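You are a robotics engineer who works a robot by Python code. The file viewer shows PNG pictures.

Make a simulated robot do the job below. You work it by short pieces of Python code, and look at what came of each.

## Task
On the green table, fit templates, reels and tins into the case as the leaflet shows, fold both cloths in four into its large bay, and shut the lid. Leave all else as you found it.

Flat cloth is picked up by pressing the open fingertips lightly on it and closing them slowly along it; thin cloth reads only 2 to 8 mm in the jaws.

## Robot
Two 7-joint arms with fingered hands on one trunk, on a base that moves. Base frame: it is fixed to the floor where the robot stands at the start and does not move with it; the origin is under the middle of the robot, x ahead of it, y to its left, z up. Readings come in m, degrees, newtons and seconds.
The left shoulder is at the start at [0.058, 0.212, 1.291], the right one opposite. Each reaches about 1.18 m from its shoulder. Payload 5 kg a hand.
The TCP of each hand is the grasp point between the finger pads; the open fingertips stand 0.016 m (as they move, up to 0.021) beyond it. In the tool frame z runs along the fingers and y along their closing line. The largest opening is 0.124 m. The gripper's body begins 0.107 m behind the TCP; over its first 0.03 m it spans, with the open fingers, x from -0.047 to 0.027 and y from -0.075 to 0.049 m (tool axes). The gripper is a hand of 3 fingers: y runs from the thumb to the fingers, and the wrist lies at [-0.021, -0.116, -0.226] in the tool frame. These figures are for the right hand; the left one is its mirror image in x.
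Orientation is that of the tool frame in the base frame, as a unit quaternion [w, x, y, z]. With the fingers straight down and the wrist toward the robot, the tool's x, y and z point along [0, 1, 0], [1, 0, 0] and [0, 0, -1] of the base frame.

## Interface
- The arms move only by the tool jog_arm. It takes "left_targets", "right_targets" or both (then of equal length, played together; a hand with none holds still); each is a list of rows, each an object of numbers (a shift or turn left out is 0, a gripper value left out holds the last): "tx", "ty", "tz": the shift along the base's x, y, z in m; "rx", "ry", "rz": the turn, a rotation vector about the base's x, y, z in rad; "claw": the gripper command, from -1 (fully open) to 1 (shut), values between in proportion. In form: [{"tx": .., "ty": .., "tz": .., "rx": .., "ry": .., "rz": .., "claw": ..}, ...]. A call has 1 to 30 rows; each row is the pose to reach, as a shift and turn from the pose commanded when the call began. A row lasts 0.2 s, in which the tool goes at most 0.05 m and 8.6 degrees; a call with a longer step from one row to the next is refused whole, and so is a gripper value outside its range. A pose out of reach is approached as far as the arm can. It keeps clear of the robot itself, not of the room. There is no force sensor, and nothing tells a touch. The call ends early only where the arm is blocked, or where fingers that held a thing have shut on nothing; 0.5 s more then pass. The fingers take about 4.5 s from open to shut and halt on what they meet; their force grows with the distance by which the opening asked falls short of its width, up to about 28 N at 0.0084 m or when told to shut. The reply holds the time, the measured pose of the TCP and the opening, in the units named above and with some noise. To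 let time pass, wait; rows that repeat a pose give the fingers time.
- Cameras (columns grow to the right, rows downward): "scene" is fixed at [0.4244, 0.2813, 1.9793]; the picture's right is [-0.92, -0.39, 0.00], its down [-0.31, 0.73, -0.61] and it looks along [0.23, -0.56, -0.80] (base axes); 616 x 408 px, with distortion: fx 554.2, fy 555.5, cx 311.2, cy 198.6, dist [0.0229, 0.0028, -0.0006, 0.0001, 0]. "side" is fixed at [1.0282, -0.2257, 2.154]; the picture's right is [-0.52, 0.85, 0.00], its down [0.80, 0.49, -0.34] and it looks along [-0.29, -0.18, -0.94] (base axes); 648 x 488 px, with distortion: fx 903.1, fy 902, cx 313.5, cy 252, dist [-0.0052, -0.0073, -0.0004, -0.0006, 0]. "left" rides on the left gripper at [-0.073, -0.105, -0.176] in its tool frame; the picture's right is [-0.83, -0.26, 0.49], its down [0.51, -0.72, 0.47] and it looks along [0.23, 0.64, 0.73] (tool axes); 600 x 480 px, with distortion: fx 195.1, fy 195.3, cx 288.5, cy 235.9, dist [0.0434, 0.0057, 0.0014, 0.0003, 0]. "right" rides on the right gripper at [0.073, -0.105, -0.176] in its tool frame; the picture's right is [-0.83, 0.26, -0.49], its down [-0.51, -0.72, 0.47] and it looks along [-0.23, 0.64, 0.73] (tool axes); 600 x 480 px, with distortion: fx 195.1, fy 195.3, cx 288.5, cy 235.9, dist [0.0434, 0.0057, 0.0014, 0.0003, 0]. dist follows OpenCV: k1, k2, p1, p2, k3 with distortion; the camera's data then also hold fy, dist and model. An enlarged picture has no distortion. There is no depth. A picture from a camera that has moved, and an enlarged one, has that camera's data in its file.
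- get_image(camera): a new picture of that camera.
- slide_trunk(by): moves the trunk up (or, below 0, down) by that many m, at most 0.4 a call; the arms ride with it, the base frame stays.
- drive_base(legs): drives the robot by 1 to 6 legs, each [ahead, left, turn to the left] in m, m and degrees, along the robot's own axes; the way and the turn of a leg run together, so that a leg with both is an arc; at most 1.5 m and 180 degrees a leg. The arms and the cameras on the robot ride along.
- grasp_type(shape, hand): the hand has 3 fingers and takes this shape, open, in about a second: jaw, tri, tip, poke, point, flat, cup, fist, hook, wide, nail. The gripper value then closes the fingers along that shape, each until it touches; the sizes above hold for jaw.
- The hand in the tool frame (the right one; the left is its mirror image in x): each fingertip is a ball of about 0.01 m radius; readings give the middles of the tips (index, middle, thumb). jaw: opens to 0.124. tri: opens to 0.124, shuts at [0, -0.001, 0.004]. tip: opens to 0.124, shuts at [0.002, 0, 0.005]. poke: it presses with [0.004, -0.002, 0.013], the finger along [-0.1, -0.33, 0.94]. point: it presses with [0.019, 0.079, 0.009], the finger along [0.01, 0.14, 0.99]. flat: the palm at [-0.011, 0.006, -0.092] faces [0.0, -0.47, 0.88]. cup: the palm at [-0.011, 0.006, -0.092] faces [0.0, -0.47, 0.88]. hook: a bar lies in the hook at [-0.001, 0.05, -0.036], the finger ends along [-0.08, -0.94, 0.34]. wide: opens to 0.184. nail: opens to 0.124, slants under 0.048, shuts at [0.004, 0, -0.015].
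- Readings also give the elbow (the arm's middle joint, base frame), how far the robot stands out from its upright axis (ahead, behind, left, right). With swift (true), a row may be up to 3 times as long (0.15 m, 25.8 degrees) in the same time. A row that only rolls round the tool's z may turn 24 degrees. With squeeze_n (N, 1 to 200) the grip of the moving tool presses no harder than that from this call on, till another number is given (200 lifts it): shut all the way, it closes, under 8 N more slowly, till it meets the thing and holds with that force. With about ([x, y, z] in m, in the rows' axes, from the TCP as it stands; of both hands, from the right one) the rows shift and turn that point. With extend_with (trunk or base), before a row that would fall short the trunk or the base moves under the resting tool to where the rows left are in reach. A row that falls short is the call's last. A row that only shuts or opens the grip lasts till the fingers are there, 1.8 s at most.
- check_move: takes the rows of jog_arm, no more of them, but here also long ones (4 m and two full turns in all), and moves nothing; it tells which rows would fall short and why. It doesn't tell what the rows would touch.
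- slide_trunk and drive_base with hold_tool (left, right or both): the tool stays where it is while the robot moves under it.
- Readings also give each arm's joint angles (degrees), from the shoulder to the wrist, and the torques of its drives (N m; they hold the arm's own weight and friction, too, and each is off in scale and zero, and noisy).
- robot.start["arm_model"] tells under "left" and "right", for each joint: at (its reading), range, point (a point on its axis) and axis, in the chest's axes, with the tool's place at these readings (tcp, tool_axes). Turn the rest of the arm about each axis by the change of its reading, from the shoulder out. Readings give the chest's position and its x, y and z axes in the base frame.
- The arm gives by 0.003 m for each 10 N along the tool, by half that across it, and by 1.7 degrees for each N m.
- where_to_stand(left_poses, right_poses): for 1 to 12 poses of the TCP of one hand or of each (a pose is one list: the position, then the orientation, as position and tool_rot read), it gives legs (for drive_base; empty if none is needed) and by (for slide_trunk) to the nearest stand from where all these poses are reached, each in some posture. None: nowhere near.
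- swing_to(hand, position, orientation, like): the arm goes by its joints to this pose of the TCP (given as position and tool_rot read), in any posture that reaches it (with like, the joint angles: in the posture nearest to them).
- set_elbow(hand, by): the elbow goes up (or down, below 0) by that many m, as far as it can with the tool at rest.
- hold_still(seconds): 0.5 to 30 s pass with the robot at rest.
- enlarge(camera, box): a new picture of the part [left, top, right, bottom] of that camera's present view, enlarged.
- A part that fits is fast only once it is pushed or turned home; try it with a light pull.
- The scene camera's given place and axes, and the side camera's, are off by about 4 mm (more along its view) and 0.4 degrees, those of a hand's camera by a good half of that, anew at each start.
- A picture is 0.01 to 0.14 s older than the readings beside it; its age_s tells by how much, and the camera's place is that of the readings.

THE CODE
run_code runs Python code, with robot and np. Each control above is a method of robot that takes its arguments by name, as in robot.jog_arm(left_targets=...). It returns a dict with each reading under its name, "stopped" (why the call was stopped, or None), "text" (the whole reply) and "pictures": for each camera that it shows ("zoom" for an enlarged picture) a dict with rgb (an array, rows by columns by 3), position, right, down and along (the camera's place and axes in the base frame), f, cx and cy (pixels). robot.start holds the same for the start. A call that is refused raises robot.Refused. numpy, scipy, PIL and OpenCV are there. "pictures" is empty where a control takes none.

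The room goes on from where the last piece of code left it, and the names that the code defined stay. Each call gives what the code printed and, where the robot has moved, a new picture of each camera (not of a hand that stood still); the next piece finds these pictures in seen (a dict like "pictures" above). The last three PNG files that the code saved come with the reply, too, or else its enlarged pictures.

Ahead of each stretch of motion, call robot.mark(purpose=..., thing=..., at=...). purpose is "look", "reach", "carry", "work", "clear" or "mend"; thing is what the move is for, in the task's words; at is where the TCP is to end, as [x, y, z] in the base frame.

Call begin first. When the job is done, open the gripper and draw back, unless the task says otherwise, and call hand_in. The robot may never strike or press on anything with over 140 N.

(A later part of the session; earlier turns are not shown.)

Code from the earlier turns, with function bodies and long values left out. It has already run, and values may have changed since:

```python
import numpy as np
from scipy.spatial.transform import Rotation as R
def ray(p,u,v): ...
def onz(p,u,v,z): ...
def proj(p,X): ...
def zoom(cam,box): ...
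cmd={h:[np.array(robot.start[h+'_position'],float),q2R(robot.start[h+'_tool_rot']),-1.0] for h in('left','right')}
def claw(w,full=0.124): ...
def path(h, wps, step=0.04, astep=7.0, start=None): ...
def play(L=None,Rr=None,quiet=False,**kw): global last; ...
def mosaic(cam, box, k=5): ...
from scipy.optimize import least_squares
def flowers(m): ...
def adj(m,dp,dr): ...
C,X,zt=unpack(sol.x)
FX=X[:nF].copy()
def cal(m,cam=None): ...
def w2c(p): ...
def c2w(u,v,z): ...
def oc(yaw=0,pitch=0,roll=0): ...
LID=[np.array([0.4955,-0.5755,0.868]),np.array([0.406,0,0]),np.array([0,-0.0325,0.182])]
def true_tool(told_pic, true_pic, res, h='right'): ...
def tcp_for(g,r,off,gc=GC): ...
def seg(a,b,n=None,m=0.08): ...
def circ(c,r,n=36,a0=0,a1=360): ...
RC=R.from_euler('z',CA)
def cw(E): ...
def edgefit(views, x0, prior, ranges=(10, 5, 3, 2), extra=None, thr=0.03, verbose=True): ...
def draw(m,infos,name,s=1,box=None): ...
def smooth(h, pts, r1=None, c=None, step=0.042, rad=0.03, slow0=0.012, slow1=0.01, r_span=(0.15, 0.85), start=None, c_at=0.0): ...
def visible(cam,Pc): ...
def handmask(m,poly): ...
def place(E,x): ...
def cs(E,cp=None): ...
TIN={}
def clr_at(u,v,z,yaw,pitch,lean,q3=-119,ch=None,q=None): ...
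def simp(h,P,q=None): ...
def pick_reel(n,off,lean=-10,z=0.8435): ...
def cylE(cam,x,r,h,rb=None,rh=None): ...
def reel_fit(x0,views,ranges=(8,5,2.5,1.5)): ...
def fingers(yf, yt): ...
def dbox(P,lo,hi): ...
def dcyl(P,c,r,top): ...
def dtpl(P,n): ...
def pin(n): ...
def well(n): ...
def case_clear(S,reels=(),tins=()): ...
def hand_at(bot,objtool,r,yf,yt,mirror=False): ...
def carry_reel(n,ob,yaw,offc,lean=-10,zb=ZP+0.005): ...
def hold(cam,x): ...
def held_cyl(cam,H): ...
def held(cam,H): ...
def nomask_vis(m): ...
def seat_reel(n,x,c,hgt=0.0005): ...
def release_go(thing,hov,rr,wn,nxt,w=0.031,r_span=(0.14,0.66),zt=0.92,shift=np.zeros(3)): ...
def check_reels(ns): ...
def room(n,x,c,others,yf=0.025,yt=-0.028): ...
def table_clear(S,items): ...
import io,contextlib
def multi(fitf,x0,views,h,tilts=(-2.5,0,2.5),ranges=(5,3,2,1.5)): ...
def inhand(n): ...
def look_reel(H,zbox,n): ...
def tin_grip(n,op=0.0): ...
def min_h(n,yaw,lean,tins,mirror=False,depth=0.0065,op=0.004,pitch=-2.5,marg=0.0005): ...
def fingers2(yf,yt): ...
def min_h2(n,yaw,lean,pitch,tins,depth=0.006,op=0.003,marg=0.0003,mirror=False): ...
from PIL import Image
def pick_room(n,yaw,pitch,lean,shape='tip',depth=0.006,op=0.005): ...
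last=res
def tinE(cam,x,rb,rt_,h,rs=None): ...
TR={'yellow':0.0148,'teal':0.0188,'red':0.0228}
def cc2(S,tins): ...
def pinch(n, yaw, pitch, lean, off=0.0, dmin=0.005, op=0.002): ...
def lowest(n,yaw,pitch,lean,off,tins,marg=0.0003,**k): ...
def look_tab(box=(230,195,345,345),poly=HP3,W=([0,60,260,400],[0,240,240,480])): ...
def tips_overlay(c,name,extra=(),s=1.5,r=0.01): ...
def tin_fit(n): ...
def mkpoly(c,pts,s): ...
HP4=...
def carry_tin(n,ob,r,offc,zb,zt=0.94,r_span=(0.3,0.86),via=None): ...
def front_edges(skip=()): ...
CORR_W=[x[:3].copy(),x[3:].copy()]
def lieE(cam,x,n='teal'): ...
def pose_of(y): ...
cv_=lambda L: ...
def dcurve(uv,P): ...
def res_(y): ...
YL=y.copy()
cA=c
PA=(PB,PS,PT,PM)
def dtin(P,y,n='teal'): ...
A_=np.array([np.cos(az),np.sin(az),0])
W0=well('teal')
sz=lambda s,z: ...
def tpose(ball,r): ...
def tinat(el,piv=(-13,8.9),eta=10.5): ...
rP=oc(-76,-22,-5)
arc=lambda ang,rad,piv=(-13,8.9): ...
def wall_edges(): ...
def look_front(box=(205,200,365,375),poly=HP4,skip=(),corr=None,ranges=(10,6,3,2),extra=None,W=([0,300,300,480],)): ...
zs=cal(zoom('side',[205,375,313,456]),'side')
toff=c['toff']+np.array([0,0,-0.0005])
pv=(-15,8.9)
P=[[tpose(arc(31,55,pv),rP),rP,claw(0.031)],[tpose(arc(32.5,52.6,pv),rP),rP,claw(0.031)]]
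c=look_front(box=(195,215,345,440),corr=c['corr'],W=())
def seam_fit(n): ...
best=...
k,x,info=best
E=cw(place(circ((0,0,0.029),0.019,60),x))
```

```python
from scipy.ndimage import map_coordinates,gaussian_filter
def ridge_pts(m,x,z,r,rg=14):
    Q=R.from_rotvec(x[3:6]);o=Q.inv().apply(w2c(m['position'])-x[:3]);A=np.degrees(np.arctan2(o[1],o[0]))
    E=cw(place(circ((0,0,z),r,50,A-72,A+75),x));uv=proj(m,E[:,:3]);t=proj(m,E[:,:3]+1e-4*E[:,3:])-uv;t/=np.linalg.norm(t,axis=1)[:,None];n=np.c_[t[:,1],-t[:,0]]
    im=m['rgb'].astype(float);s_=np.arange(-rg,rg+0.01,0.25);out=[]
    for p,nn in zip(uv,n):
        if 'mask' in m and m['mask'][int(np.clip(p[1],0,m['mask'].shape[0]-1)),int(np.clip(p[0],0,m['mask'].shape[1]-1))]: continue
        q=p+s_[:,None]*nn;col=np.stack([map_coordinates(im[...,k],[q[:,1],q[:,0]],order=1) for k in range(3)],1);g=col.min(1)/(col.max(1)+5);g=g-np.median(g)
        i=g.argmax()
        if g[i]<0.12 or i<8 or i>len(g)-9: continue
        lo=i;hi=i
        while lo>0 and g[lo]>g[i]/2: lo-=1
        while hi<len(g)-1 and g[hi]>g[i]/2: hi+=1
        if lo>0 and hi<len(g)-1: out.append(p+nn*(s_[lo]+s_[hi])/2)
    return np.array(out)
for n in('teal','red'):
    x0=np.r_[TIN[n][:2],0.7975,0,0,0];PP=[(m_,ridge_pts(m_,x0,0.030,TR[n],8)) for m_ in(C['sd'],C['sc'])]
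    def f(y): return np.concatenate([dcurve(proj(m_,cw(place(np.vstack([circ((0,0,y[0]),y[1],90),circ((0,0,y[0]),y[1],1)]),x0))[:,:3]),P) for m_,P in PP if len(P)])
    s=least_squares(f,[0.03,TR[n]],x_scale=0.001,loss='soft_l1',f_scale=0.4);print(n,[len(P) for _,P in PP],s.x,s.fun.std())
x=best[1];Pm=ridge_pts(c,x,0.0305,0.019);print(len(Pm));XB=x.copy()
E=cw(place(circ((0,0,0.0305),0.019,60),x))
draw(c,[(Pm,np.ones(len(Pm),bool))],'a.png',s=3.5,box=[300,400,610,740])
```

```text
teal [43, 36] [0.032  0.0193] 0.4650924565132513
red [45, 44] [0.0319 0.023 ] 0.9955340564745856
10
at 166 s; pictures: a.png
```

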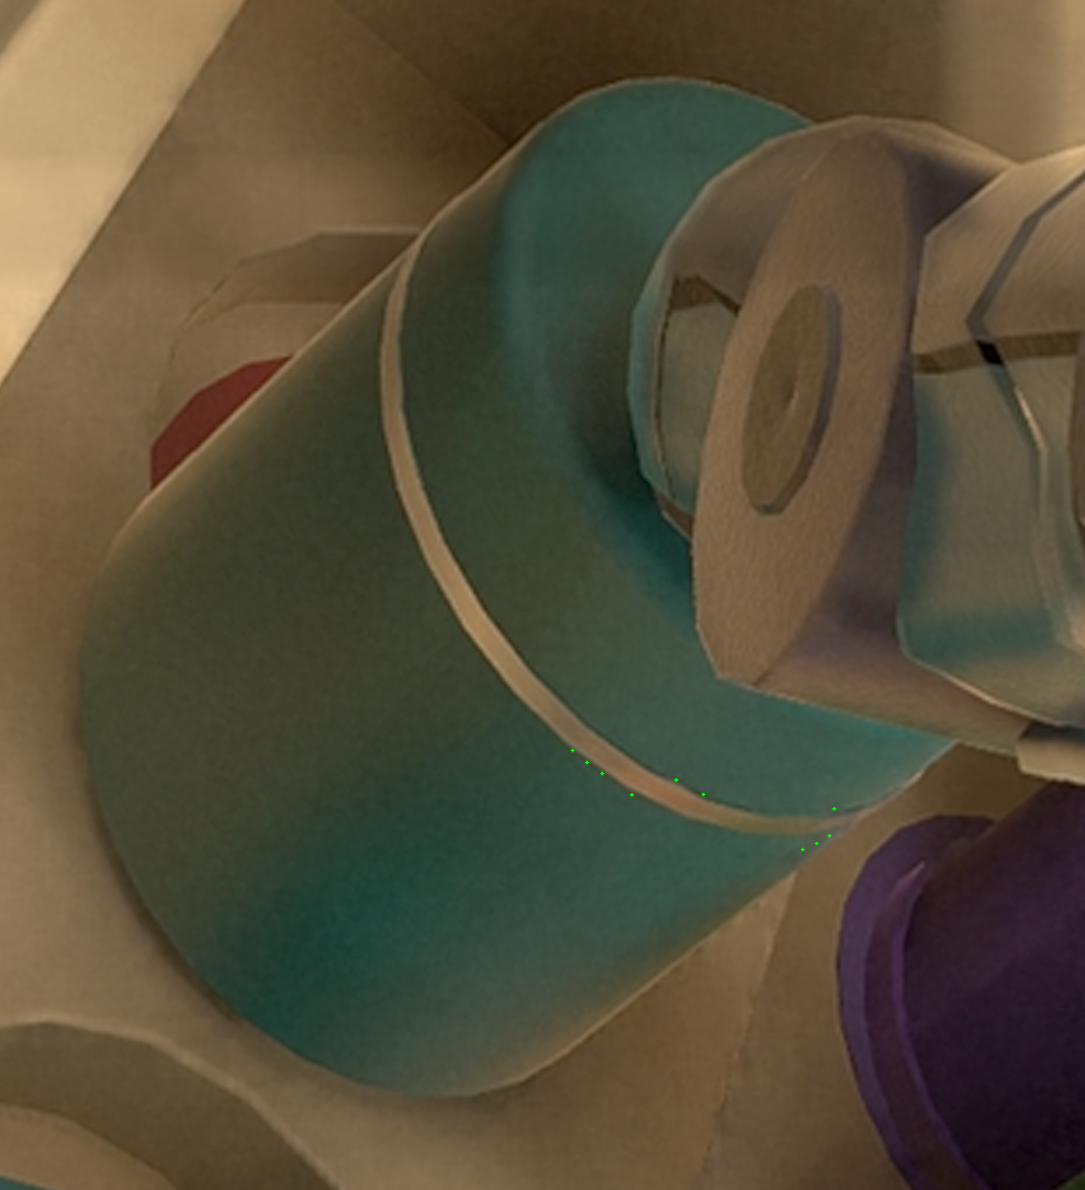

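```python
def raydist(m,uv,x,r,h,rho):
    D=np.array([w2c(np.array(m['position'])+ray(m,*p))-w2c(m['position']) for p in uv]);D/=np.linalg.norm(D,axis=1)[:,None];Q=R.from_rotvec(x[3:6]).inv();o=Q.apply(w2c(m['position'])-x[:3]);D=Q.apply(D)
    t0=-(D@(o-[0,0,h/2]));lo=t0-0.04;hi=t0+0.04
    def sd(t):
        P=o+D*t[:,None];q=np.c_[np.hypot(P[:,0],P[:,1])-(r-rho),np.abs(P[:,2]-h/2)-(h/2-rho)];return np.linalg.norm(np.maximum(q,0),axis=1)+np.minimum(q.max(1),0)-rho
    for _ in range(40):
        a=lo+(hi-lo)*0.382;b=lo+(hi-lo)*0.618;k=sd(a)<sd(b);hi=np.where(k,b,hi);lo=np.where(k,lo,a)
    return sd((lo+hi)/2)/t0*m['f']
cvB=lambda L:(np.array(L,float)+0.5)/3.5-0.5+[300,400]
SB=cvB([(530,130),(570,100),(620,82),(670,77),(720,85),(770,104),(800,119),(470,185),(395,268),(300,350),(200,440),(140,505),(105,555),(84,630),(81,690),(92,770),(122,850),(165,930),(230,1005),(300,1060),(380,1090),(450,1097),(510,1082),(600,1025),(700,948),(790,877),(945,748)])
MB=cvB([(403,280),(391,360),(399,450),(432,545),(480,630),(550,712),(630,775),(720,815),(800,826)])
cB=c
def seamres(m,P,x,z,r): return dcurve(proj(m,cw(place(np.vstack([circ((0,0,z),r,120),circ((0,0,z),r,1)]),x))[:,:3]),P)
def f(y,zfix=None):
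    r,h,rho,zs=y[:4];xa=pose_of(y[4:9]);xb=np.r_[y[9:14],0]
    out=[raydist(cA,np.vstack([PA[0],PA[1],PA[2]]),xa,r,h,rho),seamres(cA,PA[3],xa,zs,r+0.0003),raydist(cB,SB,xb,r,h,rho),seamres(cB,MB,xb,zs,r+0.0003),[(r-0.0189)/0.0002,(h-0.042)/0.0005,(zs-0.0318)/0.0004,(rho-0.002)/0.001]]
    if zfix: out.append([(xb[2]-0.0188*np.hypot(xb[3],xb[4])-0.8146)/0.0003])
    return np.concatenate(out)
for zf in(None,1):
    s=least_squares(f,np.r_[0.0189,0.042,0.002,0.0318,YL[:5],XB[:5]],x_scale=np.r_[[0.001]*7,0.02,0.02,[0.001]*3,0.02,0.02],args=(zf,),diff_step=None);y=s.x;sd_=np.sqrt(np.diag(np.linalg.inv(s.jac.T@s.jac)))
    print('shape',y[:4],'lying',y[4:7]-W0,np.degrees(y[7:9]).round(1),'\n now',y[9:12]-W0,np.degrees(y[12:14]).round(1),'sd',sd_[9:12],np.degrees(sd_[12:14]).round(1),'rms',s.fun.std().round(2),'to red',np.linalg.norm((y[9:12]-well('red'))[:2]))
print(s.fun.round(1))
print(last['right_joint torques'])
```

```text
Traceback (most recent call last):
  File "code122", line 20, in <module>
    s=least_squares(f,np.r_[0.0189,0.042,0.002,0.0318,YL[:5],XB[:5]],x_scale=np.r_[[0.001]*7,0.02,0.02,[0.001]*3,0.02,0.02],args=(zf,),diff_step=None);y=s.x;sd_=np.sqrt(np.diag(np.linalg.inv(s.jac.T@s.jac)))
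  File "code122", line 16, in f
    out=[raydist(cA,np.vstack([PA[0],PA[1],PA[2]]),xa,r,h,rho),seamres(cA,PA[3],xa,zs,r+0.0003),raydist(cB,SB,xb,r,h,rho),seamres(cB,MB,xb,zs,r+0.0003),[(r-0.0189)/0.0002,(h-0.042)/0.0005,(zs-0.0318)/0.0004,(rho-0.002)/0.001]]
         ~~~~~~~^^^^^^^^^^^^^^^^^^^^^^^^^^^^^^^^^^^^^^^^^^^^^^
  File "code122", line 2, in raydist
    D=np.array([w2c(np.array(m['position'])+ray(m,*p))-w2c(m['position']) for p in uv]);D/=np.linalg.norm(D,axis=1)[:,None];Q=R.from_rotvec(x[3:6]).inv();o=Q.apply(w2c(m['position'])-x[:3]);D=Q.apply(D)
                                                                                                                                                                                                ~~~~~~~^^^
ValueError: Expected input of shape (3,) or (P, 3), got (22, 2, 3).
at 166 s; pictures: none, as the robot has not moved
```

```python
def rays(m,uv):
    uv=np.asarray(uv,float);D=((uv[:,0]-m['cx'])/m['f'])[:,None]*np.array(m['right'])+((uv[:,1]-m['cy'])/m.get('fy',m['f']))[:,None]*np.array(m['down'])+np.array(m['along']);return D/np.linalg.norm(D,axis=1)[:,None]
print(rays(cB,SB[:1]),ray(cB,*SB[0]))
def raydist(m,uv,x,r,h,rho):
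    D=RC.inv().apply(rays(m,uv));Q=R.from_rotvec(x[3:6]).inv();o=Q.apply(w2c(m['position'])-x[:3]);D=Q.apply(D)
    t0=-(D@(o-[0,0,h/2]));lo=t0-0.04;hi=t0+0.04
    def sd(t):
        P=o+D*t[:,None];q=np.c_[np.hypot(P[:,0],P[:,1])-(r-rho),np.abs(P[:,2]-h/2)-(h/2-rho)];return np.linalg.norm(np.maximum(q,0),axis=1)+np.minimum(q.max(1),0)-rho
    for _ in range(45):
        a=lo+(hi-lo)*0.382;b=lo+(hi-lo)*0.618;k=sd(a)<sd(b);hi=np.where(k,b,hi);lo=np.where(k,lo,a)
    return sd((lo+hi)/2)/t0*m['f']
for zf in(None,1):
    s=least_squares(f,np.r_[0.0189,0.042,0.002,0.0318,YL[:5],XB[:5]],x_scale=np.r_[[0.001]*7,0.02,0.02,[0.001]*3,0.02,0.02],args=(zf,),diff_step=1e-5);y=s.x;sd_=np.sqrt(np.diag(np.linalg.inv(s.jac.T@s.jac)))
    print('shape',y[:4],'lying',y[4:7]-W0,np.degrees(y[7:9]).round(1),'\n now',y[9:12]-W0,np.degrees(y[12:14]).round(1),'sd',sd_[9:12],np.degrees(sd_[12:14]).round(1),'rms',s.fun.std().round(2),'to red',np.linalg.norm((y[9:12]-well('red'))[:2]))
print(s.fun.round(1))
print(last['right_joint torques'])
```

```text
[[-0.122  -0.7751 -0.62  ]] (array([ 0.9327, -0.2856,  0.9975]), array([-0.122 , -0.7751, -0.62  ]))
shape [0.0191 0.0418 0.0023 0.0314] lying [-0.0007  0.0017  0.0237] [110.1  15.4] 
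 now [ 0.0028 -0.041   0.0097] [ 0.1 -0.2] sd [0.0006 0.0017 0.0016] [0.7 0.3] rms 0.68 to red 0.018588628695944437
shape [0.0192 0.0419 0.0022 0.0315] lying [-0.001   0.0012  0.023 ] [110.2  15.4] 
 now [ 0.0026 -0.0416  0.009 ] [ 0.1 -0.2] sd [0.0002 0.0006 0.0003] [0.6 0.3] rms 0.68 to red 0.017927968925591176
[-0.   1.3  1.   0.5 -0.5 -1.7 -1.   1.2 -0.2 -1.2 -1.1 -0.3  0.2  0.4  0.1  0.5  1.5  0.5 -0.2 -0.4 -0.8 -0.4  0.   0.1 -0.   0.4  0.3 -0.4  0.1
  0.5  0.3  0.1  0.3  0.  -0.5 -0.6  0.9 -1.3  0.4  1.5  0.2  0.7  0.  -0.3 -0.6 -1.3 -0.6 -0.3  0.8  0.6  0.7 -0.   0.   0.5  0.6 -0.5 -0.7 -0.8
  0.   0.2  0.6  0.5  0.3 -0.3 -0.6  1.4 -0.2 -0.8  0.2  0.1]
[35.82, 4.15, 8.73, -3.09, -0.21, -0.15, 0.01]
at 166 s; pictures: none, as the robot has not moved
```

```python
TR={'yellow':0.0151,'teal':0.0191,'red':0.0231};TB=y[9:12].copy();toff=cB['toff'].copy()
GJ=np.array([-0.0055,0,0.004])
def jaw_S(ctr,r,w):
    # w: gap between the pads; ctr: middle between the tips (case frame)
    S=fingers(w/2+0.0095,-w/2-0.0095);return np.c_[(RC.inv()*r).apply(S[:,:3]-GJ)+ctr,S[:,3]]
def dup(S,b,n): return (dcyl(S[:,:3],b,TR[n],b[2]+0.042)-S[:,3])
for yaw in(-80,-88):
  for pitch in(-10,-14,-18):
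    r=oc(yaw,pitch,-2);ey=(RC.inv()*r).apply([0,1,0]);w=0.050
    for gap in(0.003,):
        eh=ey*[1,1,0];eh/=np.linalg.norm(eh);F=TB+eh*(np.sqrt((0.0191+0.0095+gap)**2-0.0125**2))+[0,0,0.042-0.006];ctr=F-ey*(w/2+0.0095)
        S=jaw_S(ctr,r,w);k=cc2(S,[]);o=clr_at(*ctr,yaw,pitch,-2,q3=-112,q=last['right_joint angles'])
        print(yaw,pitch,'ctr',ctr.round(4),'case %.1f %s'%(k[0]*1e3,k[1]),'fingers-tin %.1f thumb-tin %.1f'%(1e3*dup(S,TB,'teal')[9:].min(),1e3*dup(S,TB,'teal')[:9].min()),o[1].round(3),o[2].round(0),round(o[3],4))
  for v in(-0.508,-0.504,-0.50):
    r=oc(yaw,0,-2);ctr=np.array([TB[0]-0.001,v,0.8566-0.013]);k=cc2(jaw_S(ctr,r,0.036),[]);o=clr_at(*ctr,yaw,0,-2,q3=-112,q=last['right_joint angles']);print('  grip at',v,k,o[1].round(3),o[2].round(0),round(o[3],4))
  ctr=W0+[0,0,0.029];print('  seated',cc2(jaw_S(ctr,r,0.046),[]))
```

```text
-80 -10 ctr [ 0.8539 -0.512   0.8447] case 4.5 right fingers-tin 2.7 thumb-tin 9.7 [0.091 0.077 0.042 0.156] [  86.   45. -112.   51.   50.  -65.  106.] 0.0001
-80 -14 ctr [ 0.854  -0.5124  0.8424] case 6.0 right fingers-tin 2.8 thumb-tin 8.8 [0.099 0.073 0.049 0.143] [  85.   45. -112.   52.   45.  -67.  110.] 0.0
-80 -18 ctr [ 0.8541 -0.5131  0.84  ] case 7.3 far fingers-tin 2.8 thumb-tin 7.5 [0.106 0.068 0.056 0.13 ] [  84.   44. -112.   52.   41.  -68.  113.] 0.0001
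  grip at -0.508 (np.float64(0.004965547572175806), 'far') [0.075 0.082 0.026 0.176] [  87.   45. -112.   46.   63.  -61.   96.] 0.0
  grip at -0.504 (np.float64(0.004965547572175806), 'far') [0.079 0.083 0.03  0.176] [  87.   45. -112.   47.   63.  -61.   96.] 0.0
  grip at -0.5 (np.float64(0.004965547572175806), 'far') [0.083 0.083 0.034 0.177] [  88.   45. -112.   48.   63.  -61.   97.] 0.0
  seated (np.float64(0.0031253269981654057), 'far')
-88 -10 ctr [ 0.8546 -0.5119  0.8447] case 5.6 right fingers-tin 2.7 thumb-tin 9.7 [0.091 0.076 0.042 0.155] [  86.   41. -112.   45.   54.  -69.  108.] 0.0
-88 -14 ctr [ 0.8546 -0.5124  0.8424] case 7.1 right fingers-tin 2.8 thumb-tin 8.8 [0.099 0.072 0.049 0.142] [  85.   41. -112.   45.   50.  -71.  111.] 0.0001
-88 -18 ctr [ 0.8546 -0.513   0.84  ] case 8.6 right fingers-tin 2.8 thumb-tin 7.5 [0.106 0.067 0.056 0.129] [  84.   40. -112.   45.   46.  -72.  114.] 0.0
  grip at -0.508 (np.float64(0.006937482131555919), 'right') [0.075 0.081 0.026 0.176] [  87.   42. -112.   41.   66.  -65.  100.] 0.0
  grip at -0.504 (np.float64(0.010032858894134576), 'far') [0.079 0.082 0.03  0.176] [  87.   42. -112.   42.   66.  -65.  100.] 0.0
  grip at -0.5 (np.float64(0.010032858894134576), 'far') [0.083 0.082 0.034 0.176] [  87.   42. -112.   43.   66.  -65.  101.] 0.0
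  seated (np.float64(0.009168359138042394), 'far')
at 166 s; pictures: none, as the robot has not moved
```

```python
p0,r0,c0=cmd['right'];Aw=RC.apply(A_)
P=[[p0+Aw*0.0002*i+[0,0,0.0011*i],r0,c0] for i in(1,2,3,4)]+[[p0+Aw*0.001+[0,0,0.008],r0,c0]]
rG=oc(-88,-12,-2);hv=tcp_for(c2w(0.8546,-0.480,0.905),rG,toff,GJ)
P+=smooth('right',[P[-1][0]+[0,0.004,0.012],hv],r1=rG,start=P[-1],slow0=0.006,step=0.015,rad=0.01)
if simp('right',P):
    robot.mark(purpose='mend',thing='teal tin',at=hv.tolist())
    res=play(None,P)
    S=jaw_S(np.array([0.8546,-0.480,0.905]),rG,0.124);print(cc2(S,[]))
    z1=zoom('right',[200,235,330,355]);Image.fromarray((255*(z1['rgb']/255.)**0.6).astype(np.uint8)).resize((1040,960),Image.LANCZOS).save('/tmp/z1.png')
```

```text
sim right clear [0.11  0.08  0.066 0.153] at [0 0 0 0] of 10 margin 34 j3 err 0.0000 q [  89.   46. -107.   58.   48.  -80.  112.]
right pos [ 0.8842 -0.4194  0.9094] err [-0.0007 -0.0001 -0.0012] rot err [-0.4 -0.2  0. ] open 0.0294 elbow [0.4551, -0.3099, 1.2909] q [89.2, 46.2, -107.4, 58.8, 47.2, -79.9, 112.4]
t 168.4 stopped None
(np.float64(0.016444850834979867), 'left')
at 168 s; pictures: scene, right, side, z1.png
```

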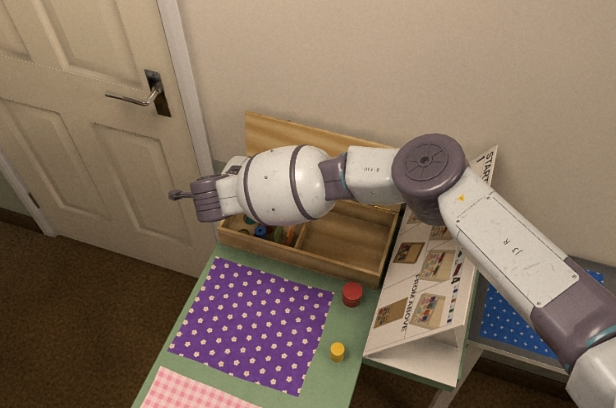

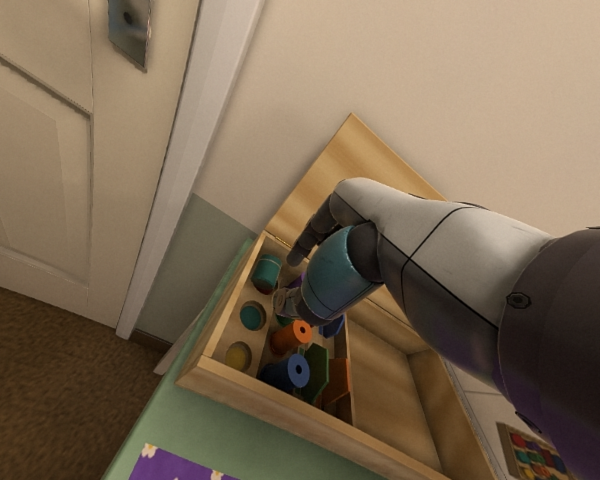

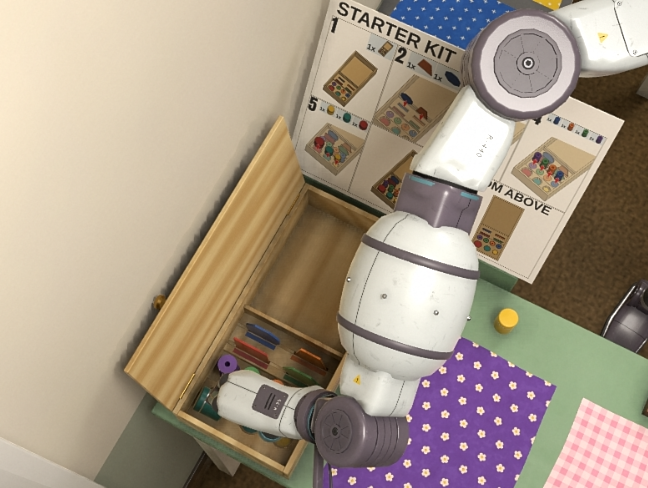

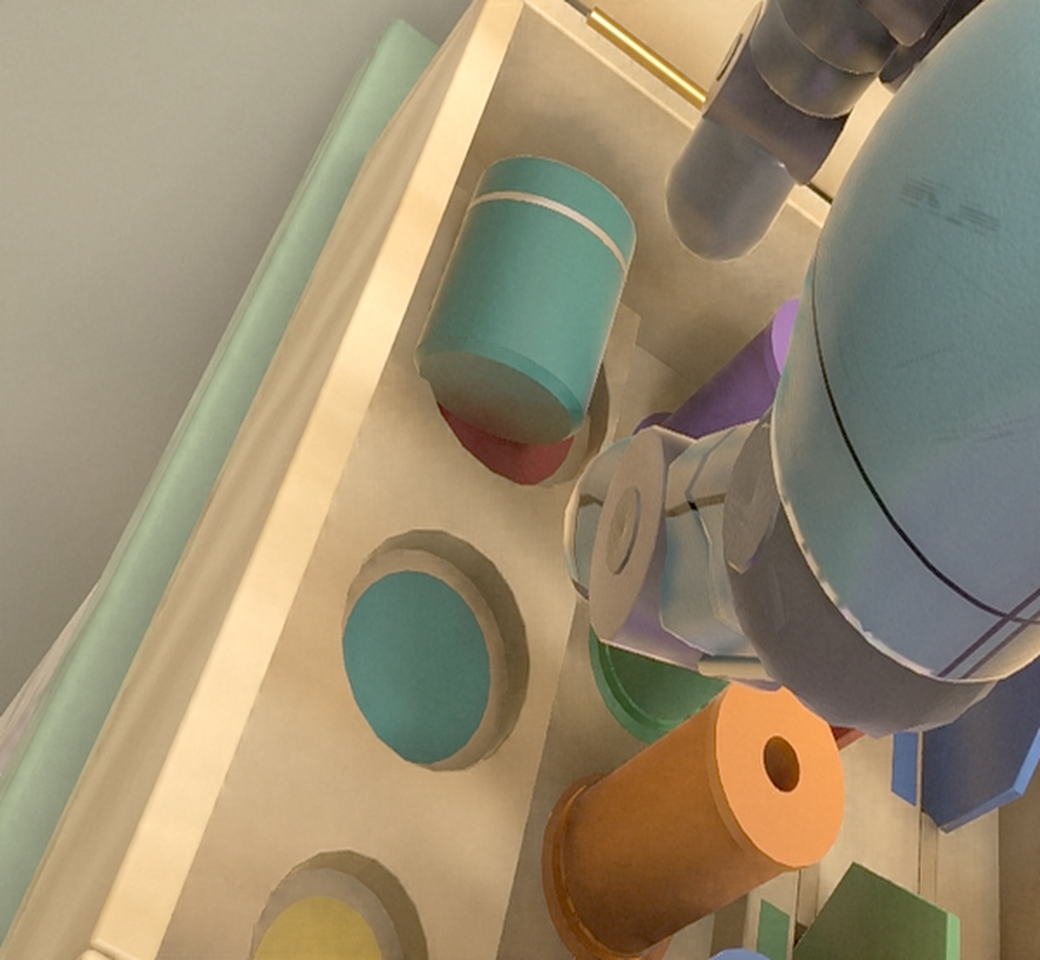

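```python
c=look_front(box=(195,215,345,400),corr=cB['corr'],W=([0,330,300,480],));cC=c
draw(c,[],'a.png',s=3.5,box=[250,200,560,540])
zs=cal(zoom('side',[165,355,273,436]),'side');draw(zs,[],'b.png',s=1.8)
```

```text
edges 239/403 rms 0.45 px
flowers 0 corr [ 0.0036 -0.0036 -0.0032] [-0.38  0.09  0.18] sd [0.0004 0.0003 0.0003] toff [ 0.0038 -0.0048 -0.0021]
at 168 s; pictures: a.png, b.png
```

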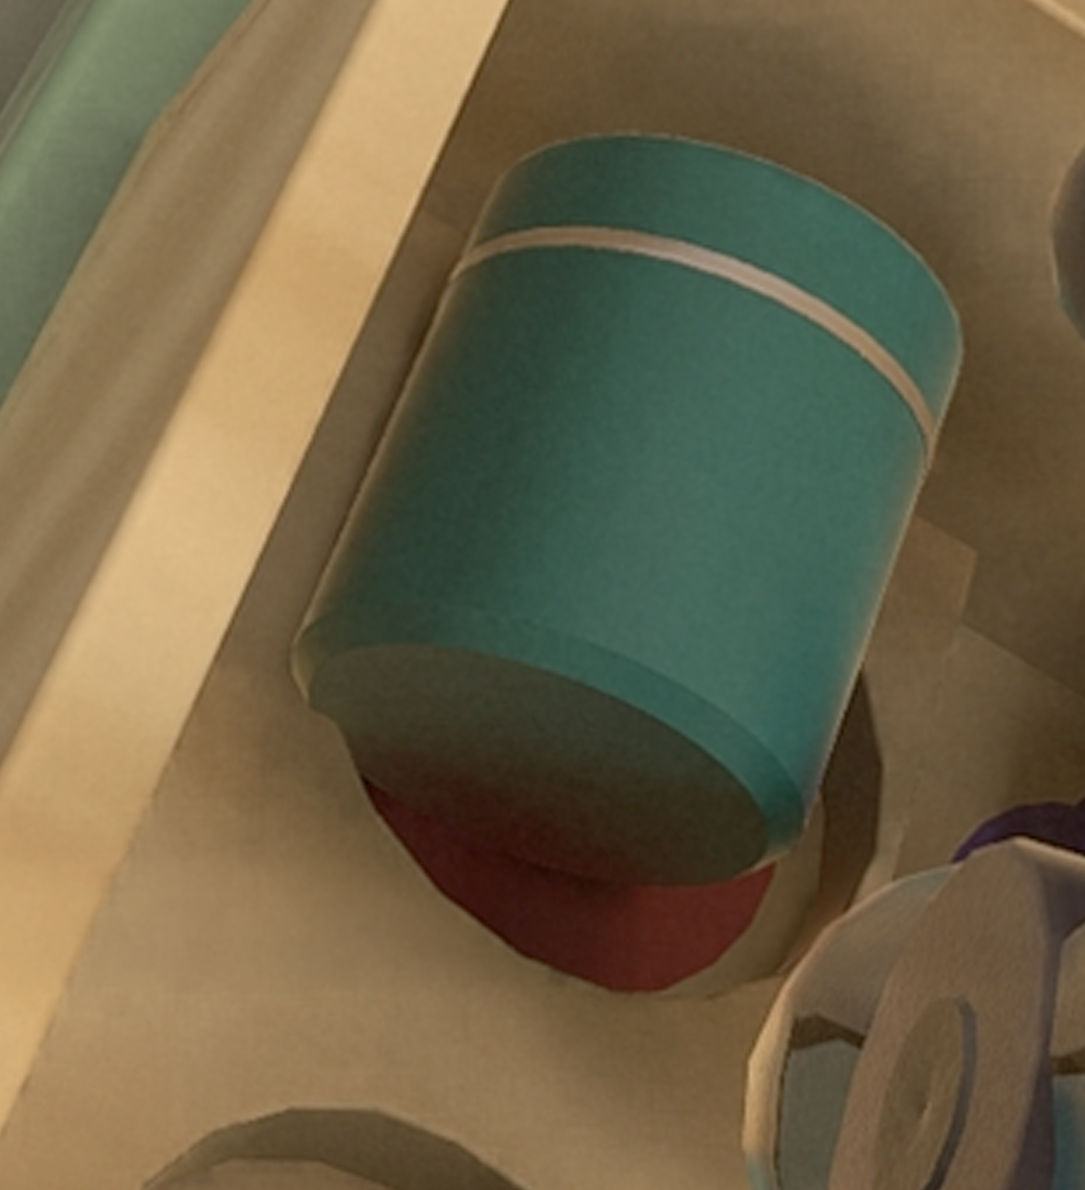

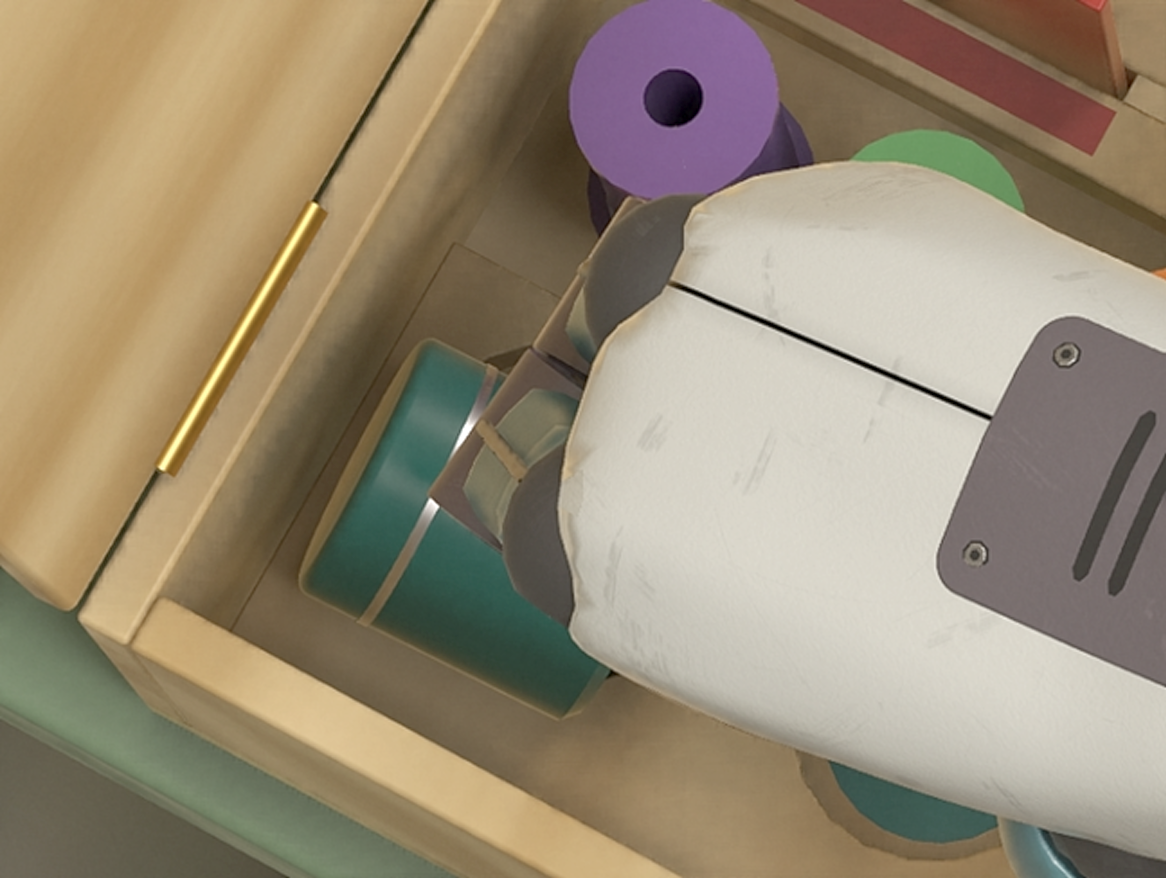

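```python
cvC=lambda L:(np.array(L,float)+0.5)/3.5-0.5+[250,200];cvS=lambda L:(np.array(L,float)+0.5)/1.8-0.5
SC=cvC([(505,172),(560,145),(630,133),(700,140),(780,165),(860,208),(925,265),(957,320),(945,405),(900,550),(850,690),(810,815),(480,220),(420,350),(360,500),(305,630)])
MC=cvC([(470,258),(530,239),(600,237),(680,252),(760,285),(840,328),(900,380),(925,420)]);BC=cvC([(312,690),(350,652),(420,645),(500,655),(600,690),(690,745),(750,805),(768,845),(720,880),(660,884)])
SS=cvS([(303,575),(330,500),(370,420),(415,350),(470,355),(320,597),(420,648),(540,708)]);MS=cvS([(367,612),(400,555),(430,505),(465,440),(490,385)])
def pose2(y):
    ax=np.array([np.cos(y[3])*np.cos(y[4]),np.sin(y[3])*np.cos(y[4]),np.sin(y[4])]);rv=np.cross([0,0,1],ax);rv=rv/np.linalg.norm(rv)*np.arccos(ax[2]);return np.r_[y[:3]-ax*0.021,rv]
def f(y):
    x=pose2(y);return np.concatenate([raydist(cC,SC,x,0.0191,0.042,0.002),seamres(cC,MC,x,y[6],0.0194),seamres(cC,BC,x,0,y[5]),raydist(zs,SS,x,0.0191,0.042,0.002),seamres(zs,MS,x,y[6],0.0194)])
WR=well('red')
s=least_squares(f,np.r_[WR+[0.003,-0.005,0.026],np.radians([-90,25]),0.017,0.0315],x_scale=np.r_[[0.001]*3,0.02,0.02,0.001,0.001],diff_step=1e-5);y=s.x;YC=y.copy();print(y[:3],y[:3]-WR,np.degrees(y[3:5]),y[5:],s.fun.round(1))
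x=pose2(y)
for nm,z,r_ in(('base',0,y[5]),('chamfer',0.003,0.0191),('lid',0.041,0.0185)):
    B=place(circ((0,0,z),r_,72),x)[:,:3]-WR;print(nm,'centre',B.mean(0),'lowest',B[B[:,2].argmin()],'highest',B[B[:,2].argmax()])
print('wall at',-0.5662-WR[1],'far',0.8922-WR[0],WR,LID)
```

```text
[ 0.8597 -0.5386  0.8286] [ 0.0074 -0.0041  0.0229] [-86.7856  15.0465] [0.0168 0.0319] [ 0.9 -0.1  1.   1.3  1.1  0.7  0.3 -0.1 -1.4  0.  -0.4  0.4  0.2  0.9 -0.6 -1.1 -0.4  0.2 -0.1 -0.1  1.1  0.6  0.3  0.5 -0.1  0.1  0.2 -0.4 -0.1
  1.1  1.2 -1.4 -0.   0.3 -2.   0.   0.5 -0.9 -0.4 -0.7 -0.5 -0.8 -0.9 -2.1 -0.6  0.7  1.2]
base centre [0.0063 0.0162 0.0175] lowest [0.0071 0.0119 0.0013] highest [0.0055 0.0205 0.0337]
chamfer centre [0.0065 0.0133 0.0182] lowest [ 0.0073  0.0084 -0.0002] highest [0.0056 0.0182 0.0367]
lid centre [ 0.0085 -0.0233  0.0281] lowest [ 0.0094 -0.0281  0.0103] highest [ 0.0077 -0.0186  0.046 ]
wall at -0.03161172509464438 far 0.03991596021026955 [ 0.8523 -0.5346  0.8057] [array([ 0.4955, -0.5755,  0.868 ]), array([0.406, 0.   , 0.   ]), array([ 0.    , -0.0325,  0.182 ])]
at 168 s; pictures: none, as the robot has not moved
```

```python
def prof_sd(rad,xi,Rr_=19.1,rb=16.8,hc=3.0,rho=2.0):
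    # signed distance (mm) to the tin's profile, with its gradient by differences outside
    V=np.array([(-50,0),(rb,0),(Rr_,hc),(Rr_,42-rho)]+[(Rr_-rho+rho*np.cos(a),42-rho+rho*np.sin(a)) for a in np.radians([15,30,45,60,75,90])]+[(-50,42)],float)
    P=np.stack([rad,xi],-1)[...,None,:];a,b=V[:-1],V[1:];d=b-a;t=np.clip(((P-a)*d).sum(-1)/(d*d).sum(-1),0,1);D=np.linalg.norm(P-a-t[...,None]*d,axis=-1).min(-1)
    ins=(((P-a)[...,0]*d[:,1]-(P-a)[...,1]*d[:,0])<0).all(-1);return np.where(ins,-D,D)
def tin_sd(P,B,el):
    # P: (lat,s,z); lid points to -s
    e=np.radians(el);d=P[...,1:]-B;xi=-d[...,0]*np.cos(e)+d[...,1]*np.sin(e);eta=d[...,0]*np.sin(e)+d[...,1]*np.cos(e);return prof_sd(np.hypot(P[...,0],eta),xi)
def grad(P,B,el): return np.array([tin_sd(P+np.eye(3)[k]*0.05,B,el)-tin_sd(P-np.eye(3)[k]*0.05,B,el) for k in range(3)])/0.1
th=np.radians(np.linspace(-10,90,400));RIM=np.c_[24*np.cos(th),24*np.sin(th),np.full(400,8.9)]
def low(B,el):
    e=np.radians(el);return min(B[1]-16.8*np.cos(e),B[1]+3*np.sin(e)-19.1*np.cos(e))
from scipy.optimize import brentq
def settle(el):
    z=-low(np.array([0,0.]),el);s_=brentq(lambda s_:tin_sd(RIM,np.array([s_,z]),el).min()-0.05,-8,26);return np.array([s_,z])
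def rot2(v,d): a=np.radians(-d);return np.array([[np.cos(a),-np.sin(a)],[np.sin(a),np.cos(a)]])@v
def sim_pivot(mode,el0=14.,sb=-21.6,adv=None):
    B=settle(el0);B0=B.copy();sb=sb+(B[0]-16.2);zb=brentq(lambda z:tin_sd(np.array([12.3,sb,z]),B,el0)-9,45,65);b=np.array([sb,zb]);out=[]
    for el in np.arange(el0,88,1.):
        g=grad(np.r_[12.3,b],B,el);cp=b-9*g[1:];d=tin_sd(RIM,B,el);pv=RIM[d.argmin()];n=-grad(pv,B,el);e=np.radians(el);com=B+21*np.array([-np.cos(e),np.sin(e)])
        L=cp-pv[1:];L/=np.linalg.norm(L);fd=lambda n,L:np.tan(np.arctan2(n[1]*L[1]-n[2]*L[0],n[1:]@L))*np.hypot(*n[1:])
        out.append((el,*B,*b,*pv[1:],com[0]-pv[1],fd(g,L),fd(n,L),low(B,el)))
        if mode=='stick':
            B1=pv[1:]+rot2(B-pv[1:],1);k=tin_sd(RIM,B1,el+1).min();B1=B1+n[1:]/(n[1:]@n[1:])*(0.05-k);B1[1]-=min(0,low(B1,el+1))
        else: B1=settle(el+1)
        b=B1+rot2(cp-B,1)+9*g[1:];B=B1;g2=grad(np.r_[12.3,b],B,el+1);b=b+g2[1:]/(g2[1:]@g2[1:])*(9-tin_sd(np.r_[12.3,b],B,el+1))
    return np.array(out)
np.set_printoptions(linewidth=170,suppress=True)
print('el Bs Bz | ball s z | pivot s z | com-piv | mu finger, mu rim | low')
PVa=sim_pivot('stick');print(PVa[::6].round(2));PVb=sim_pivot('ladder');print(PVb[::6].round(2))
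```

```text
el Bs Bz | ball s z | pivot s z | com-piv | mu finger, mu rim | low
[[ 14.    21.6   17.81 -16.2   51.92  19.39   8.9  -18.17   0.51   0.02   0.  ]
 [ 20.    22.52  17.53 -12.35  55.23  19.39   8.9  -16.61   0.4    0.02   0.61]
 [ 26.    23.41  17.15  -8.18  58.13  19.39   8.9  -14.86   0.3    0.02   1.3 ]
 [ 32.    24.25  16.69  -3.75  60.6   19.39   8.9  -12.96   0.27   0.03   2.08]
 [ 38.    25.04  16.14   0.91  62.63  19.39   8.9  -10.91   0.18   0.03   2.9 ]
 [ 44.    25.76  15.51   5.75  64.17  19.39   8.9   -8.74   0.09   0.03   3.42]
 [ 50.    26.42  14.81  10.72  65.21  19.39   8.9   -6.48   0.04   0.04   4.01]
 [ 56.    27.    14.05  15.76  65.79  19.46   8.9   -4.2   -0.01  -0.59   4.65]
 [ 62.    27.49  13.23  20.82  65.85  19.46   8.9   -1.82  -0.09  -0.58   5.34]
 [ 68.    27.9   12.37  25.85  65.41  19.46   8.9    0.58  -0.17  -0.58   6.07]
 [ 74.    28.22  11.46  30.81  64.48  19.46   8.9    2.97  -0.18  -0.56   6.83]
 [ 80.    28.44  10.53  35.64  63.09  19.46   8.9    5.34  -0.26  -0.55   7.62]
 [ 86.    28.56   9.59  40.3   61.23  19.46   8.9    7.64  -0.33  -0.54   8.41]]
[[ 14.    21.6   17.81 -16.2   51.92  19.39   8.9  -18.17   0.51   0.02   0.  ]
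 [ 20.    22.01  16.92 -12.86  54.63  19.14   8.9  -16.87   0.41  -0.57   0.  ]
 [ 26.    22.13  15.85  -9.46  56.83  18.76   8.9  -15.51   0.32  -0.05   0.  ]
 [ 32.    21.92  14.61  -6.08  58.52  18.36   8.9  -14.25   0.32  -0.02   0.  ]
 [ 38.    21.33  13.24  -2.79  59.73  17.95   8.9  -13.17   0.25  -0.06   0.  ]
 [ 44.    20.68  12.08   0.68  60.75  17.66   8.9  -12.09   0.18  -0.22   0.  ]
 [ 50.    19.56  10.8    3.86  61.2   17.38   8.9  -11.31   0.15  -0.4    0.  ]
 [ 56.    17.8    9.39   6.56  61.14  17.16   8.9  -11.1    0.15  -0.39   0.  ]
 [ 62.    15.29   7.89   8.61  60.51  17.23   8.9  -11.8    0.13  -0.3    0.  ]
 [ 68.    11.96   6.29   9.91  59.34  18.49   8.9  -14.4    0.16  -0.49   0.  ]
 [ 74.     8.14   4.63  10.73  57.64  23.18   8.9  -20.83   0.36  -0.47   0.  ]
 [ 80.     5.8    2.92  13.01  55.47  24.     8.9  -21.84   0.39  -1.01   0.  ]
 [ 86.     5.34   1.17  17.08  52.82  24.     8.9  -20.12   0.34  -6.56   0.  ]]
at 168 s; pictures: none, as the robot has not moved
```

```python
toff=cC['toff'].copy();wJ=0.07
FM=np.array([-0.0052,wJ/2+0.0105,0.0055])   # middle between index and middle tips
rs=lambda u,s,z:WR+np.array([u,s,z])*1e-3
def fpose(b,r): return RC.apply(b)-r.apply(FM)-toff
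def jawS(p,r,w): S=fingers(w/2+0.0105,-w/2-0.0105);return np.c_[w2c(p+toff+r.apply(S[:,:3])),S[:,3]]
rF=oc(-88,-20,-2);pA=fpose(rs(7.5,-21.3,60),rF);pH=fpose(rs(7.5,-19,80),rF)
for p in(pH,pA,fpose(rs(7.5,-21.3,50),rF)):
    S=jawS(p,rF,wJ);print(cc2(S,[]),'tin',(dtin(S[:,:3],YC)-S[:,3])[[0,9,17]].round(4),'thumb',(S[0,:3]-WR).round(4))
P=path('right',[dict(p=pH,r=rF,c=claw(wJ),n=7),dict(n=1)])
print([ '%.0f %s'%(1e3*cc2(jawS(p,r,max(wJ,0.124-0.0054*i)),[])[0],cc2(jawS(p,r,max(wJ,0.124-0.0054*i)),[])[1]) for i,(p,r,_) in enumerate(P)])
```

```text
(np.float64(0.012829966642779978), 'right') tin [0.0382 0.0251 0.026 ] thumb [0.0088 0.0674 0.0511]
(np.float64(0.0007798231218598215), 'right') tin [0.0336 0.0059 0.0069] thumb [0.0088 0.0651 0.0311]
(np.float64(0.0007798231218598215), 'right') tin [ 0.0356 -0.0032 -0.0022] thumb [0.0088 0.0651 0.0211]
['14 left', '16 left', '14 lid', '12 lid', '10 lid', '8 lid', '6 lid', '8 lid']
at 168 s; pictures: none, as the robot has not moved
```

```python
robot.mark(purpose='mend',thing='teal tin',at=pA.tolist())
res=robot.grasp_type(shape='jaw',hand='right');last=res;cmd['right'][2]=-1.0;print(res['right_fingertips'],res['right_opening'])
P=path('right',[dict(p=fpose(rs(7.5,-6,88),rF),r=rF,c=claw(wJ),n=8),dict(p=fpose(rs(7.5,-16,78),rF),n=3),dict(p=fpose(rs(7.5,-20,66),rF),n=2),dict(p=fpose(rs(7.5,-20.5,60),rF),n=2)])
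if simp('right',P):
    res=play(None,P);print(res['right_fingertips'],res['right_joint torques'])
```

```text
[[0.0077, 0.0674, 0.0051], [-0.0158, 0.0628, 0.0049], [-0.0003, -0.0708, 0.0025]] 0.113
sim right clear [0.118 0.069 0.07  0.135] at [14 14 14 14] of 15 margin 35 j6 err 0.0001 q [  84.   41. -110.   48.   42.  -76.  116.]
right pos [ 0.8901 -0.45    0.8557] err [-0.0001  0.0003 -0.0015] rot err [-0.2  0.1 -0.1] open 0.0714 elbow [0.4741, -0.2741, 1.246] q [83.2, 40.5, -108.8, 47.8, 41.2, -76.4, 115.2]
t 172.8 stopped None
[[0.0071, 0.045, 0.0056], [-0.0148, 0.0438, 0.0052], [-0.0002, -0.0456, 0.0044]] [43.16, 6.14, 9.27, -3.85, -1.33, -0.99, -0.02]
at 173 s; pictures: scene, right, side
```

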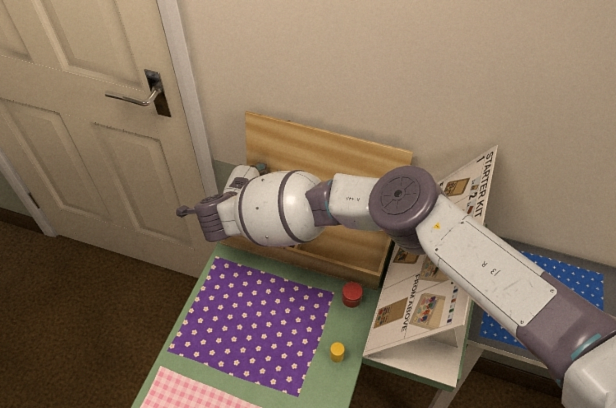

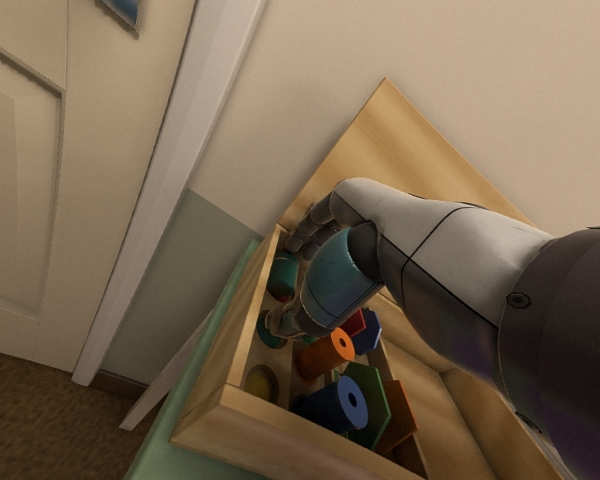

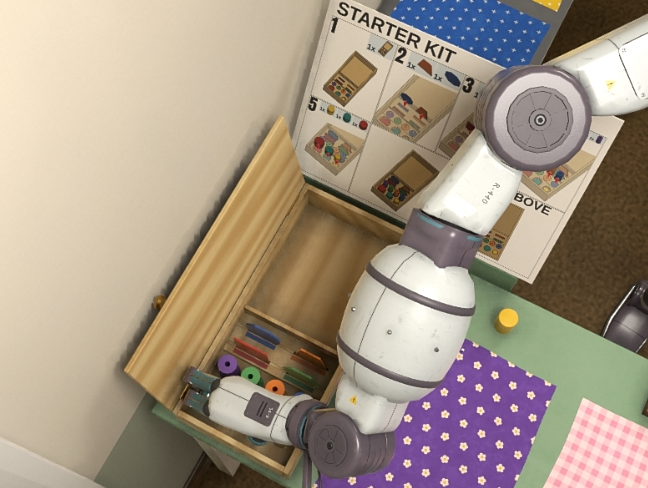

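```python
HP5=np.array([(-0.13,0.40),(-0.10,0.55),(0.05,0.56),(0.25,0.52),(0.9,0.7),(0.9,-0.35),(0.2,-0.34),(-0.03,0.02),(-0.01,0.11),(0.09,0.15),(0.05,0.3),(-0.05,0.34)])
c=look_front(box=(215,195,385,445),poly=HP5,corr=cC['corr'],W=())
def tips3(c,name,extra=(),s=1.5,r=0.009,box=None):
    pt,rt=c['tool'];T=pt+rt.apply(np.array(c['read']['right_fingertips']));I=list(extra)
    for t in T:
        d=t-c['position'];d/=np.linalg.norm(d);a=np.cross(d,[0,0,1]);a/=np.linalg.norm(a);b=np.cross(d,a);th=np.linspace(0,2*np.pi,40)
        I.append((proj(c,t+r*(np.cos(th)[:,None]*a+np.sin(th)[:,None]*b)),np.zeros(40,bool)))
    draw(c,I,name,s=s,box=box);return w2c(T)
x=pose2(YC);E=cw(place(np.vstack([lieE(c,x),circ((0,0,0.0319),0.0194,60)]),x))
T=tips3(c,'a.png',[c['inf'],(proj(c,E[:,:3]),np.ones(len(E),bool))],s=2.6,box=[250,60,720,700]);print((T-WR)*1e3)
zs=cal(zoom('side',[160,350,268,431]),'side');draw(zs,[(proj(zs,RC.apply(T)),np.ones(3,bool))],'b.png',s=1.8)
```

```text
edges 154/384 rms 0.54 px
flowers 0 corr [ 0.004  -0.004  -0.0027] [-0.32  0.1   0.23] sd [0.0003 0.0003 0.0002] toff [ 0.0045 -0.005  -0.0017]
[[ 20.5088 -19.5908  58.5992]
 [ -1.4018 -18.8564  59.3723]
 [ 10.0073  65.4461  28.2422]]
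at 173 s; pictures: a.png, b.png
```

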